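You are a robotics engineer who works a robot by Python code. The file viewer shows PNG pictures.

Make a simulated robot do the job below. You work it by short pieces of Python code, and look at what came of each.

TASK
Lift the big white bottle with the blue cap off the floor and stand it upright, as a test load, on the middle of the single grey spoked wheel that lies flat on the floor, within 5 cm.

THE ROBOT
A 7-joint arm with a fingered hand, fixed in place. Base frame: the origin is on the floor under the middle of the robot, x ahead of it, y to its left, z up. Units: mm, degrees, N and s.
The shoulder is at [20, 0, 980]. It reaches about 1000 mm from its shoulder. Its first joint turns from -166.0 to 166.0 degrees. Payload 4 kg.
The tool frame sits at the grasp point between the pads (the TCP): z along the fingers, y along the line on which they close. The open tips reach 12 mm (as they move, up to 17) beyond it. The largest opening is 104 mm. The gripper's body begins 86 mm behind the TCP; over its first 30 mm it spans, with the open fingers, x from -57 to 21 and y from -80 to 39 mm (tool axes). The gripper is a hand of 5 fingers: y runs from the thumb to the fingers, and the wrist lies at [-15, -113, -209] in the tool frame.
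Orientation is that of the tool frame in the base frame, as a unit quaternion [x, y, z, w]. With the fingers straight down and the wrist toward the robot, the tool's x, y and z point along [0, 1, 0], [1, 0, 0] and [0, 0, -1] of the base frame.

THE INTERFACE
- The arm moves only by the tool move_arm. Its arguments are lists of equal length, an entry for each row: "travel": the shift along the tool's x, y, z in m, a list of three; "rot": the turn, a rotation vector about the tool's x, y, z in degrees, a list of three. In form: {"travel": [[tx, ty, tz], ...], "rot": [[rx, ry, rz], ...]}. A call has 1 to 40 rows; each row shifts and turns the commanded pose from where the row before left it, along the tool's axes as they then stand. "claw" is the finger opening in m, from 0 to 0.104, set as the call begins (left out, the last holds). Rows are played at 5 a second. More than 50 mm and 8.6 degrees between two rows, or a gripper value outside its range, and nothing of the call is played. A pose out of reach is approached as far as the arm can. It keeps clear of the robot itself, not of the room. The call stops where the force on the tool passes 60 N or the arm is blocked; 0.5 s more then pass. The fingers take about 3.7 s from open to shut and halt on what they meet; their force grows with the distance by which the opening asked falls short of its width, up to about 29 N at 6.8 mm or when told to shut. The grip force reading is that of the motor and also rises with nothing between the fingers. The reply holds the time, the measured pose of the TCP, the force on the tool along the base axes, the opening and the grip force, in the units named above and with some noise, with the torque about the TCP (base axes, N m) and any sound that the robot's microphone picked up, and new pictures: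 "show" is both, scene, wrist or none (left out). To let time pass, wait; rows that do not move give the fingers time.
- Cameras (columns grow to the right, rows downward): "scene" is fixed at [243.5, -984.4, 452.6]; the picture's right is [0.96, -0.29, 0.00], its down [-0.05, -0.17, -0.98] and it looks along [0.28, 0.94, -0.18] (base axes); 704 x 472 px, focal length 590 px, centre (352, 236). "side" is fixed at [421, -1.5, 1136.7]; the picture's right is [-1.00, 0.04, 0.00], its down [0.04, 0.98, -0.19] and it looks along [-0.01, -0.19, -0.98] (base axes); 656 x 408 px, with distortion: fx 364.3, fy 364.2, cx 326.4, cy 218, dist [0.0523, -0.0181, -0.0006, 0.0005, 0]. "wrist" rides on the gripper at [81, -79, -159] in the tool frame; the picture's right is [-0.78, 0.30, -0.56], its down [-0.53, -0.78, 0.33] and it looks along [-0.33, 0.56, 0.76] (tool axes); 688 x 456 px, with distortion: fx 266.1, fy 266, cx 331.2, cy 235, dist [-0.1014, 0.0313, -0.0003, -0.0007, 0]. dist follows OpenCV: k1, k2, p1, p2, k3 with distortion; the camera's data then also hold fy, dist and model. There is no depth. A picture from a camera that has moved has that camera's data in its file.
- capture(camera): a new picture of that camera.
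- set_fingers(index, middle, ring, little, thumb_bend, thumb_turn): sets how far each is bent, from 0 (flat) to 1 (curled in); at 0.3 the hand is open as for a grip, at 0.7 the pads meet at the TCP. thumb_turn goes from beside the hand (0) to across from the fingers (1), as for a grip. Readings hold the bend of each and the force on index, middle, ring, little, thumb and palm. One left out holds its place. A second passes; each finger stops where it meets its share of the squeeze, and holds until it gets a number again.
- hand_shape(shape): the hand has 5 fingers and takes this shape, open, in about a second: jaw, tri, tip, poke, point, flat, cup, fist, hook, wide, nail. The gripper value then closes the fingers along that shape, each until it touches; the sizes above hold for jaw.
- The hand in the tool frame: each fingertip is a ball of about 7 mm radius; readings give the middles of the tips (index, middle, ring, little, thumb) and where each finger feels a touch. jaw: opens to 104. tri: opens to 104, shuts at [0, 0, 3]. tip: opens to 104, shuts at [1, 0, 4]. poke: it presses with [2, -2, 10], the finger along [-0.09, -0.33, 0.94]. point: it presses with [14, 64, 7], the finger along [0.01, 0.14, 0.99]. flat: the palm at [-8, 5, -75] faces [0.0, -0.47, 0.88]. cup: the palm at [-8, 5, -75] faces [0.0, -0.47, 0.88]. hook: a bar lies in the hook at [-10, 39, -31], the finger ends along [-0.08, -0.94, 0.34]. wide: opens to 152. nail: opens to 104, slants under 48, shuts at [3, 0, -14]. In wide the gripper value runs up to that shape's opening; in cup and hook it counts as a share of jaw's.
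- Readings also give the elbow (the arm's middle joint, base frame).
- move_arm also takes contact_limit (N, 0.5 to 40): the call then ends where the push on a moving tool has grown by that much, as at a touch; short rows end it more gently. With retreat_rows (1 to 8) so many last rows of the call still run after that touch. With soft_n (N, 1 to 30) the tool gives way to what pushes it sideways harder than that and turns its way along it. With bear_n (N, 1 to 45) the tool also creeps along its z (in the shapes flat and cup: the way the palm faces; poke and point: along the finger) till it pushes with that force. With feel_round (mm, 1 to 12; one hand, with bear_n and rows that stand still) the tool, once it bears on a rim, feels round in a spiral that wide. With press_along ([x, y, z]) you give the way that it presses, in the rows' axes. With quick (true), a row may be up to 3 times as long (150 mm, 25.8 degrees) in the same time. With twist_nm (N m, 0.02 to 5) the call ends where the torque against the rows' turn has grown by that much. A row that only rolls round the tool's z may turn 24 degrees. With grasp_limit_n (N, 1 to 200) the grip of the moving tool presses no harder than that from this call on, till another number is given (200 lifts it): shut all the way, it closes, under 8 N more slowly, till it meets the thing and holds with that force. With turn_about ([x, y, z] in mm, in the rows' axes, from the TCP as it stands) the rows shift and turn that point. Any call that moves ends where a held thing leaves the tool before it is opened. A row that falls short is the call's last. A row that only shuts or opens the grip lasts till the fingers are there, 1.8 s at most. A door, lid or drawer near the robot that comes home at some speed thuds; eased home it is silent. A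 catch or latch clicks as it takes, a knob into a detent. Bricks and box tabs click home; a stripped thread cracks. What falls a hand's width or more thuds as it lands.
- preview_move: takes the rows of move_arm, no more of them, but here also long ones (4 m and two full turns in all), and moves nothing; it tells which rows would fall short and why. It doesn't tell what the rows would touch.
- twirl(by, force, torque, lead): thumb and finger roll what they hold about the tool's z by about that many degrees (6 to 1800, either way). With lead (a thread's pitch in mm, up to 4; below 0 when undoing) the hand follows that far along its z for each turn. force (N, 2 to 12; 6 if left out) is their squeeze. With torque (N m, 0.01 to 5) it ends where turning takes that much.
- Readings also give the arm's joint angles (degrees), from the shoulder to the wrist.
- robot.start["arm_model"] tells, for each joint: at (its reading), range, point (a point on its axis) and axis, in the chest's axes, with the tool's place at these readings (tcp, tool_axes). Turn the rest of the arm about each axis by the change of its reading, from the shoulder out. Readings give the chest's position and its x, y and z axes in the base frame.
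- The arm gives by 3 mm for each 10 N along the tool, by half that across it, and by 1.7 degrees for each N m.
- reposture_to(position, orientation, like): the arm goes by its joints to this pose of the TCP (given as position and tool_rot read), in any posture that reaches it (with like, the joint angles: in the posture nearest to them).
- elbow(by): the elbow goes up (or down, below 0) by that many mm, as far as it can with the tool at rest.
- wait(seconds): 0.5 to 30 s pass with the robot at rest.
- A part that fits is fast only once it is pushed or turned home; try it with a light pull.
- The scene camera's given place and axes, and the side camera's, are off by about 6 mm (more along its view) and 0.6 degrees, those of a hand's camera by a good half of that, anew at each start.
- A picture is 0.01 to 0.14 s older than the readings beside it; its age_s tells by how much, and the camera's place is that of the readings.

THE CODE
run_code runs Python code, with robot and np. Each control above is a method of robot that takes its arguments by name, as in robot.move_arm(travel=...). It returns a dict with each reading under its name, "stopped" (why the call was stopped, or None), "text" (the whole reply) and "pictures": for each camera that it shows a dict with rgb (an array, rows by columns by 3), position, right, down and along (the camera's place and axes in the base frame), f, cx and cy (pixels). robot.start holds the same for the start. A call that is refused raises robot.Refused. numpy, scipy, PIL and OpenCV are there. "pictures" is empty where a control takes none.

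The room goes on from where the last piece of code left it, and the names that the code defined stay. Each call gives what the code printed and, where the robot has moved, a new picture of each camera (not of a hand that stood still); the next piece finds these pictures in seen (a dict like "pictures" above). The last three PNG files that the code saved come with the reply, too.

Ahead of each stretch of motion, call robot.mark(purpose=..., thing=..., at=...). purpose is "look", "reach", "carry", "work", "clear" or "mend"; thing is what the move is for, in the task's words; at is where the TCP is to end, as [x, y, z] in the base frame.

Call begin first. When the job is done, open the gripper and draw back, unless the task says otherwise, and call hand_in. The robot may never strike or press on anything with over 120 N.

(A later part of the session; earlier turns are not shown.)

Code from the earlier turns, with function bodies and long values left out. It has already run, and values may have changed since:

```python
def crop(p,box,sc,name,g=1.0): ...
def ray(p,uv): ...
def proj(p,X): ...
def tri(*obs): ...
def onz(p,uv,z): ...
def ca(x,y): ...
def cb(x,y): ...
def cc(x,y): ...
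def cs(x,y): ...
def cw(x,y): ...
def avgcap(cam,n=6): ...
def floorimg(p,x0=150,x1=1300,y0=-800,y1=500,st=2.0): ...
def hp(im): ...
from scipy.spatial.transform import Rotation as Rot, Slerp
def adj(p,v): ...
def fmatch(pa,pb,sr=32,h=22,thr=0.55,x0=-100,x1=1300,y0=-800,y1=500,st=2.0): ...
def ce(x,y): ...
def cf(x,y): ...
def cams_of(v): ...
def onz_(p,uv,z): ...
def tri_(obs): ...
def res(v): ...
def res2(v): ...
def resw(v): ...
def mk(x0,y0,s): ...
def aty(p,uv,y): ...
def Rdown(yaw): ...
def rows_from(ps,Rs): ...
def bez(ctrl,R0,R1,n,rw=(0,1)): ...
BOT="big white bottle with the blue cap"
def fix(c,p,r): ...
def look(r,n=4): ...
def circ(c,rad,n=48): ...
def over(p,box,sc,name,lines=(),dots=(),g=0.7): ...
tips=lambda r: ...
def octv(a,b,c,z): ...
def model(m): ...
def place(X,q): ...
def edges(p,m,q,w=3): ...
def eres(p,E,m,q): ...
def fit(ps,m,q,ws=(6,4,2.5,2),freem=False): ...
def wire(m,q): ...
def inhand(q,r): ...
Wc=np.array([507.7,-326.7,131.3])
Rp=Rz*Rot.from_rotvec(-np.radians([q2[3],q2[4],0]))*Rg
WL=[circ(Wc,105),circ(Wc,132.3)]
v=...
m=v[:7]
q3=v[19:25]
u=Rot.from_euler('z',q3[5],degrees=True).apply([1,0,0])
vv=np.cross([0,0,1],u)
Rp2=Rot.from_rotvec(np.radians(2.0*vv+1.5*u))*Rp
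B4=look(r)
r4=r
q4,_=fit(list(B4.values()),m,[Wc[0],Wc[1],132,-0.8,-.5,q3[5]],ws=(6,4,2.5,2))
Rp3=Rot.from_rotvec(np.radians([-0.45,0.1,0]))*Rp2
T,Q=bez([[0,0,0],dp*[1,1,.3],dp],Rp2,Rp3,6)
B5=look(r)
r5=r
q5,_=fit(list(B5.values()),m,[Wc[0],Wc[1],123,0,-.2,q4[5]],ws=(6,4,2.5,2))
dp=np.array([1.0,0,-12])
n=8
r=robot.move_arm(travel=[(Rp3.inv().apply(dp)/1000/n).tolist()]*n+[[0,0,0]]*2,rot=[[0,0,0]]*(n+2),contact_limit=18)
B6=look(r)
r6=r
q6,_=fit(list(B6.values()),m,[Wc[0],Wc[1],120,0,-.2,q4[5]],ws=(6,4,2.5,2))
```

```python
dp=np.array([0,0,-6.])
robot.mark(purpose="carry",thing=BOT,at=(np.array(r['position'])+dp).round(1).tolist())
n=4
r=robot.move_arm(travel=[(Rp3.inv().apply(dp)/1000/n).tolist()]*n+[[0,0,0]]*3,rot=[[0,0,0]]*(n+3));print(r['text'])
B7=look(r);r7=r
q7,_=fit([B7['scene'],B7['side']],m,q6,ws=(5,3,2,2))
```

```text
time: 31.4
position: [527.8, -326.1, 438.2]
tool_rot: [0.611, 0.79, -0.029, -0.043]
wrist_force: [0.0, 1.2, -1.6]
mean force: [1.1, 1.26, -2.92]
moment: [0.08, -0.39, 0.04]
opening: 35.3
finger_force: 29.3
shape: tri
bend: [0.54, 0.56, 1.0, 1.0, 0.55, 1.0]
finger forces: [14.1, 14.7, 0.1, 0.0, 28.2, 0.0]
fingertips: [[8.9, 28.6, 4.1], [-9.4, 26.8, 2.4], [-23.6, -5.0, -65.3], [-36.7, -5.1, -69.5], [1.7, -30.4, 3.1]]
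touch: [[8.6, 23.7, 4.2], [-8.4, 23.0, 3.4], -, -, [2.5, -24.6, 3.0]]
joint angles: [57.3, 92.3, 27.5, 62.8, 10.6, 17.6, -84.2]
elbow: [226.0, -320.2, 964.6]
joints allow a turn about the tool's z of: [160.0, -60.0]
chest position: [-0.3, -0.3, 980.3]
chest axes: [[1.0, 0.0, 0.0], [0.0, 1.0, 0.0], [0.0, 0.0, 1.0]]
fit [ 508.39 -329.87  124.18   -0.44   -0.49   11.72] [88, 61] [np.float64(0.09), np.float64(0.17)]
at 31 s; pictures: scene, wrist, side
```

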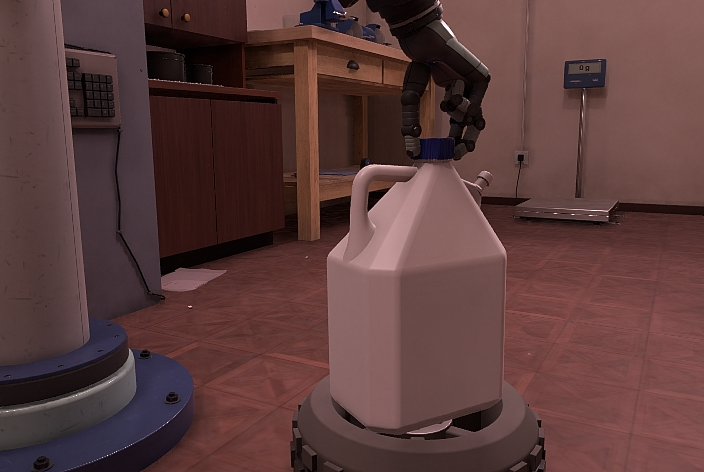

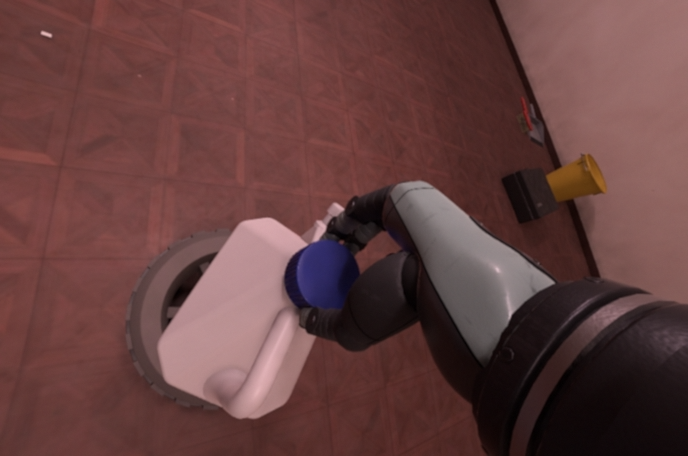

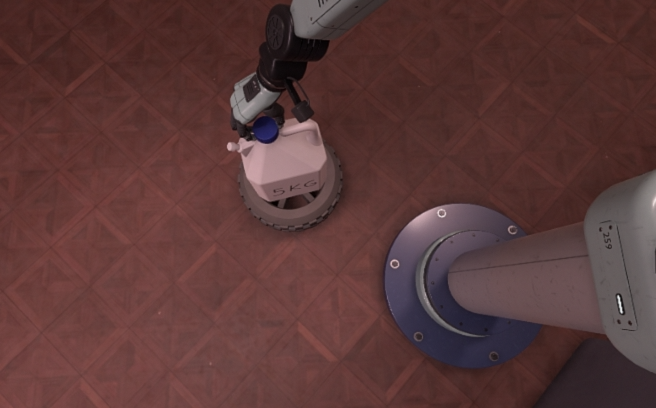

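```python
robot.mark(purpose="clear",thing=BOT,at=r['position'])
r=robot.move_arm(travel=[[0,0,0]]*2,rot=[[0,0,0]]*2,claw=0.078);print(r['text'])
B8=look(r)
q8,_=fit([B8['scene'],B8['side']],m,q7,ws=(6,4,3,2,2))
```

```text
time: 34.4
position: [525.9, -326.1, 441.6]
tool_rot: [0.611, 0.79, -0.029, -0.043]
wrist_force: [0.2, -0.1, 0.3]
mean force: [-0.32, 0.1, -3.51]
moment: [0.01, -0.02, 0.02]
opening: 76.6
finger_force: 0.0
shape: tri
bend: [0.4, 0.4, 0.96, 0.96, 0.41, 0.99]
finger forces: [0.0, 0.1, 0.1, 0.0, 0.0, 0.1]
fingertips: [[7.8, 46.4, 4.4], [-9.1, 45.4, 4.5], [-25.4, -7.2, -55.7], [-36.9, -7.9, -61.6], [0.3, -47.2, 2.5]]
joint angles: [57.5, 92.1, 27.6, 63.3, 10.5, 17.4, -84.1]
elbow: [224.2, -320.2, 964.5]
joints allow a turn about the tool's z of: [170.0, -60.0]
chest position: [-0.3, -0.3, 980.3]
chest axes: [[1.0, 0.0, 0.0], [0.0, 1.0, 0.0], [0.0, 0.0, 1.0]]
fit [ 509.32 -329.67  126.23   -0.56   -0.92   11.6 ] [99, 61] [np.float64(0.12), np.float64(0.22)]
at 34 s; pictures: scene, wrist, side
```

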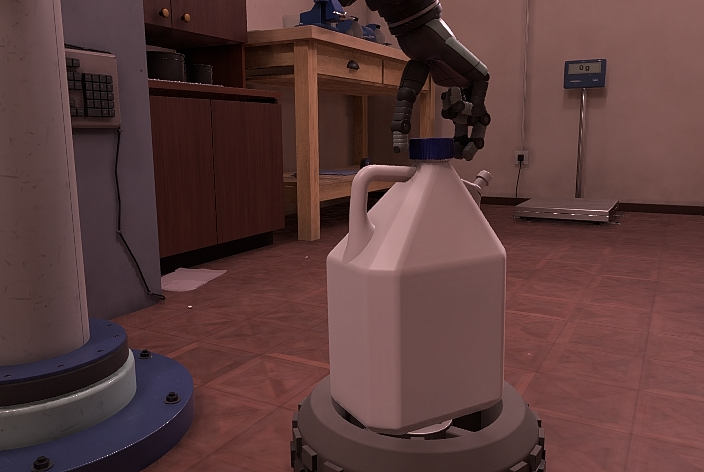

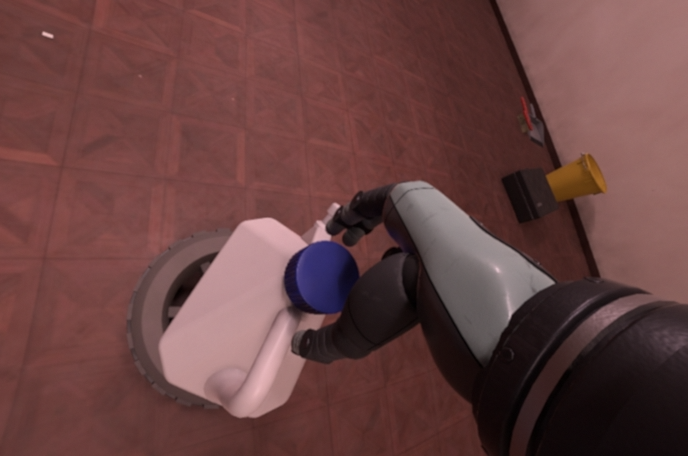

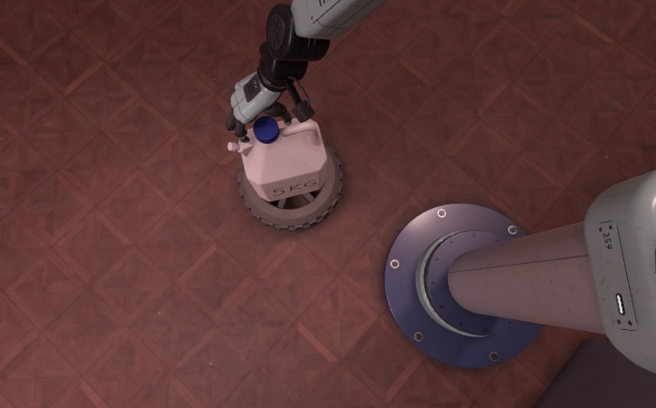

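```python
dp=np.array([-50,-20,150.])
T,Q=bez([[0,0,0],[0,0,70],[0,0,120],dp],Rp3,Rp3,9)
pv=robot.preview_move(travel=T,rot=Q)['text'];print(pv)
assert 'every row' in pv
robot.mark(purpose="clear",thing=BOT,at=(np.array(r['position'])+dp).round(1).tolist())
r=robot.move_arm(travel=T,rot=Q,claw=0.104)
r=robot.wait(seconds=2);print(r['text'])
B9=look(r)
q9,_=fit([B9['scene'],B9['side']],m,q8,ws=(6,4,3,2,2))
print('off centre',np.linalg.norm(q9[:2]-Wc[:2]),'tilt',np.linalg.norm(q9[3:5]))
over(B9['scene'],(280,90,560,472),3,'b.png',WL)
```

```text
every row is in reach
fingertips at the last pose, as now bent (base frame): [[519.0, -327.0, 575.0], [523.0, -343.0, 574.0], [482.0, -372.0, 638.0], [484.0, -384.0, 644.0], [431.0, -358.0, 584.0]]
time: 38.6
position: [477.8, -346.7, 581.8]
tool_rot: [0.611, 0.79, -0.027, -0.039]
wrist_force: [0.1, -0.6, 1.0]
mean force: [-0.3, -0.34, 0.12]
moment: [0.0, 0.0, -0.01]
opening: 102.3
finger_force: 0.1
shape: tri
bend: [0.3, 0.3, 0.95, 0.96, 0.33, 0.97]
finger forces: [0.1, 0.0, 0.0, 0.0, 0.0, 0.0]
fingertips: [[7.9, 58.9, 2.9], [-8.4, 58.1, 3.9], [-24.7, -6.7, -55.2], [-36.9, -7.9, -61.6], [0.4, -59.4, 2.2]]
joint angles: [66.2, 71.8, 29.0, 83.0, 10.3, 19.2, -81.9]
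elbow: [167.5, -333.0, 1099.2]
chest position: [-0.3, -0.3, 980.3]
chest axes: [[1.0, 0.0, 0.0], [0.0, 1.0, 0.0], [0.0, 0.0, 1.0]]
fit [ 509.18 -329.52  126.36   -0.43   -0.84   11.67] [104, 66] [np.float64(0.11), np.float64(0.16)]
off centre 3.1796304032069456 tilt 0.9461904286132415
at 39 s; pictures: scene, wrist, side, b.png
```

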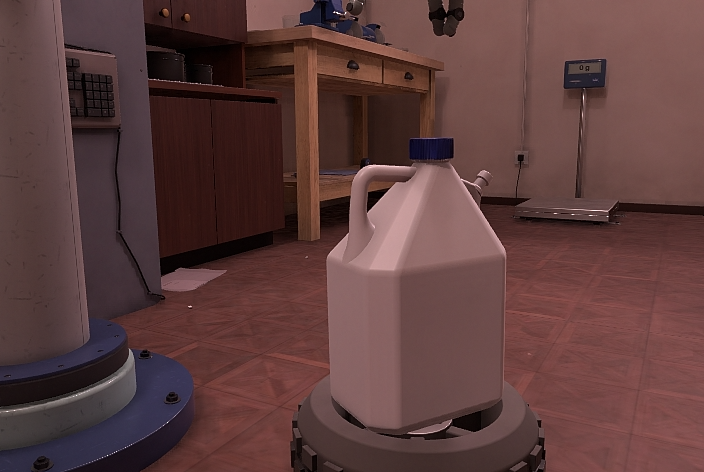

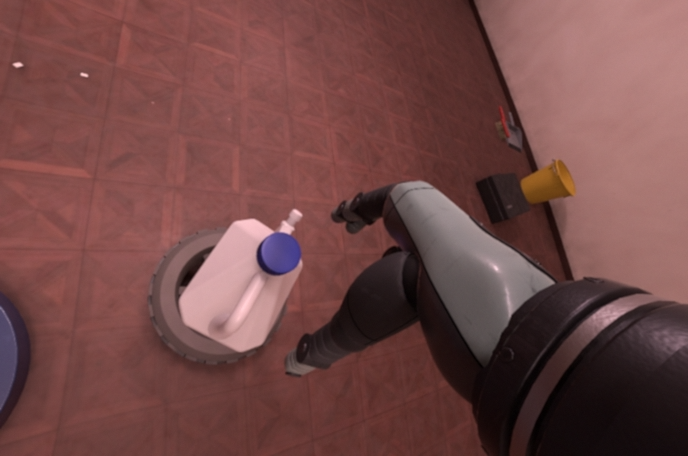

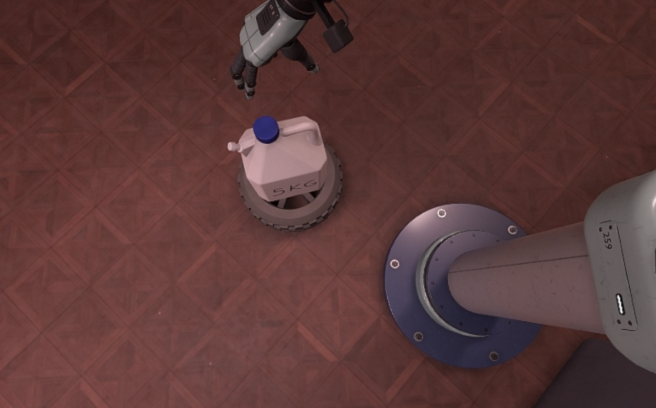

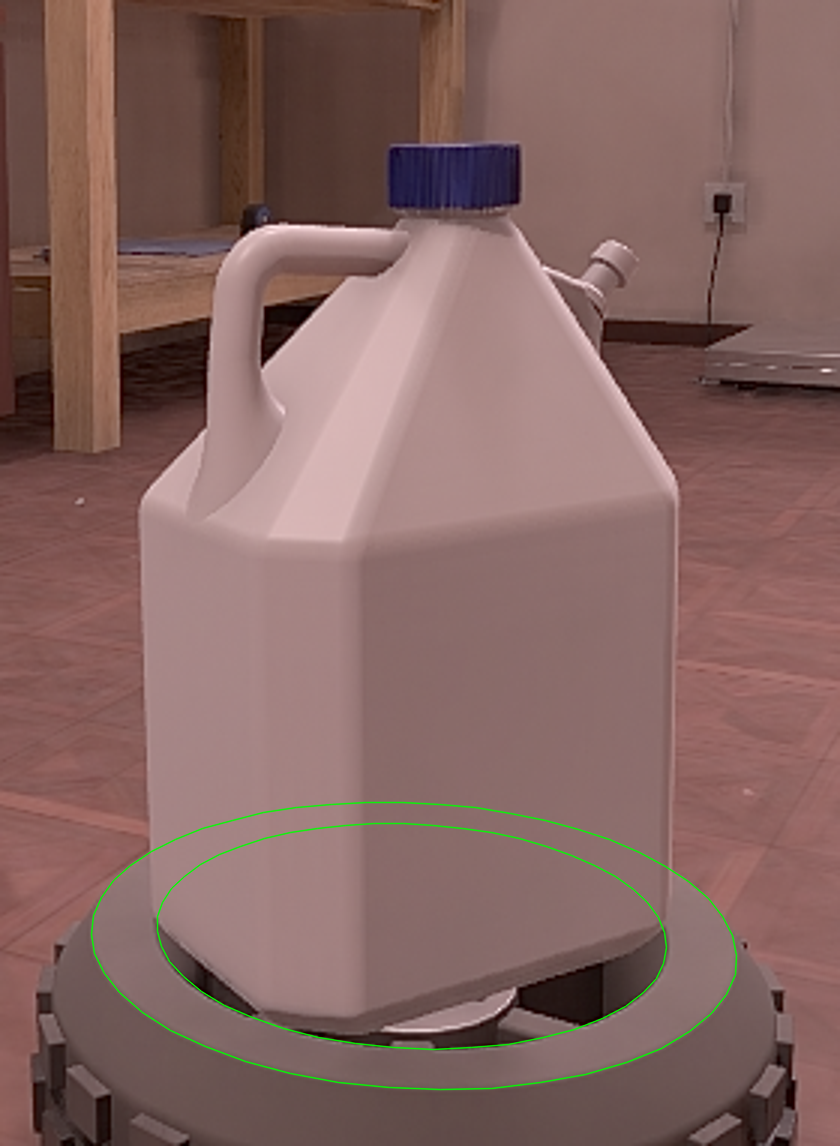

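Request:
hand_in()

```text
Handed in.
```

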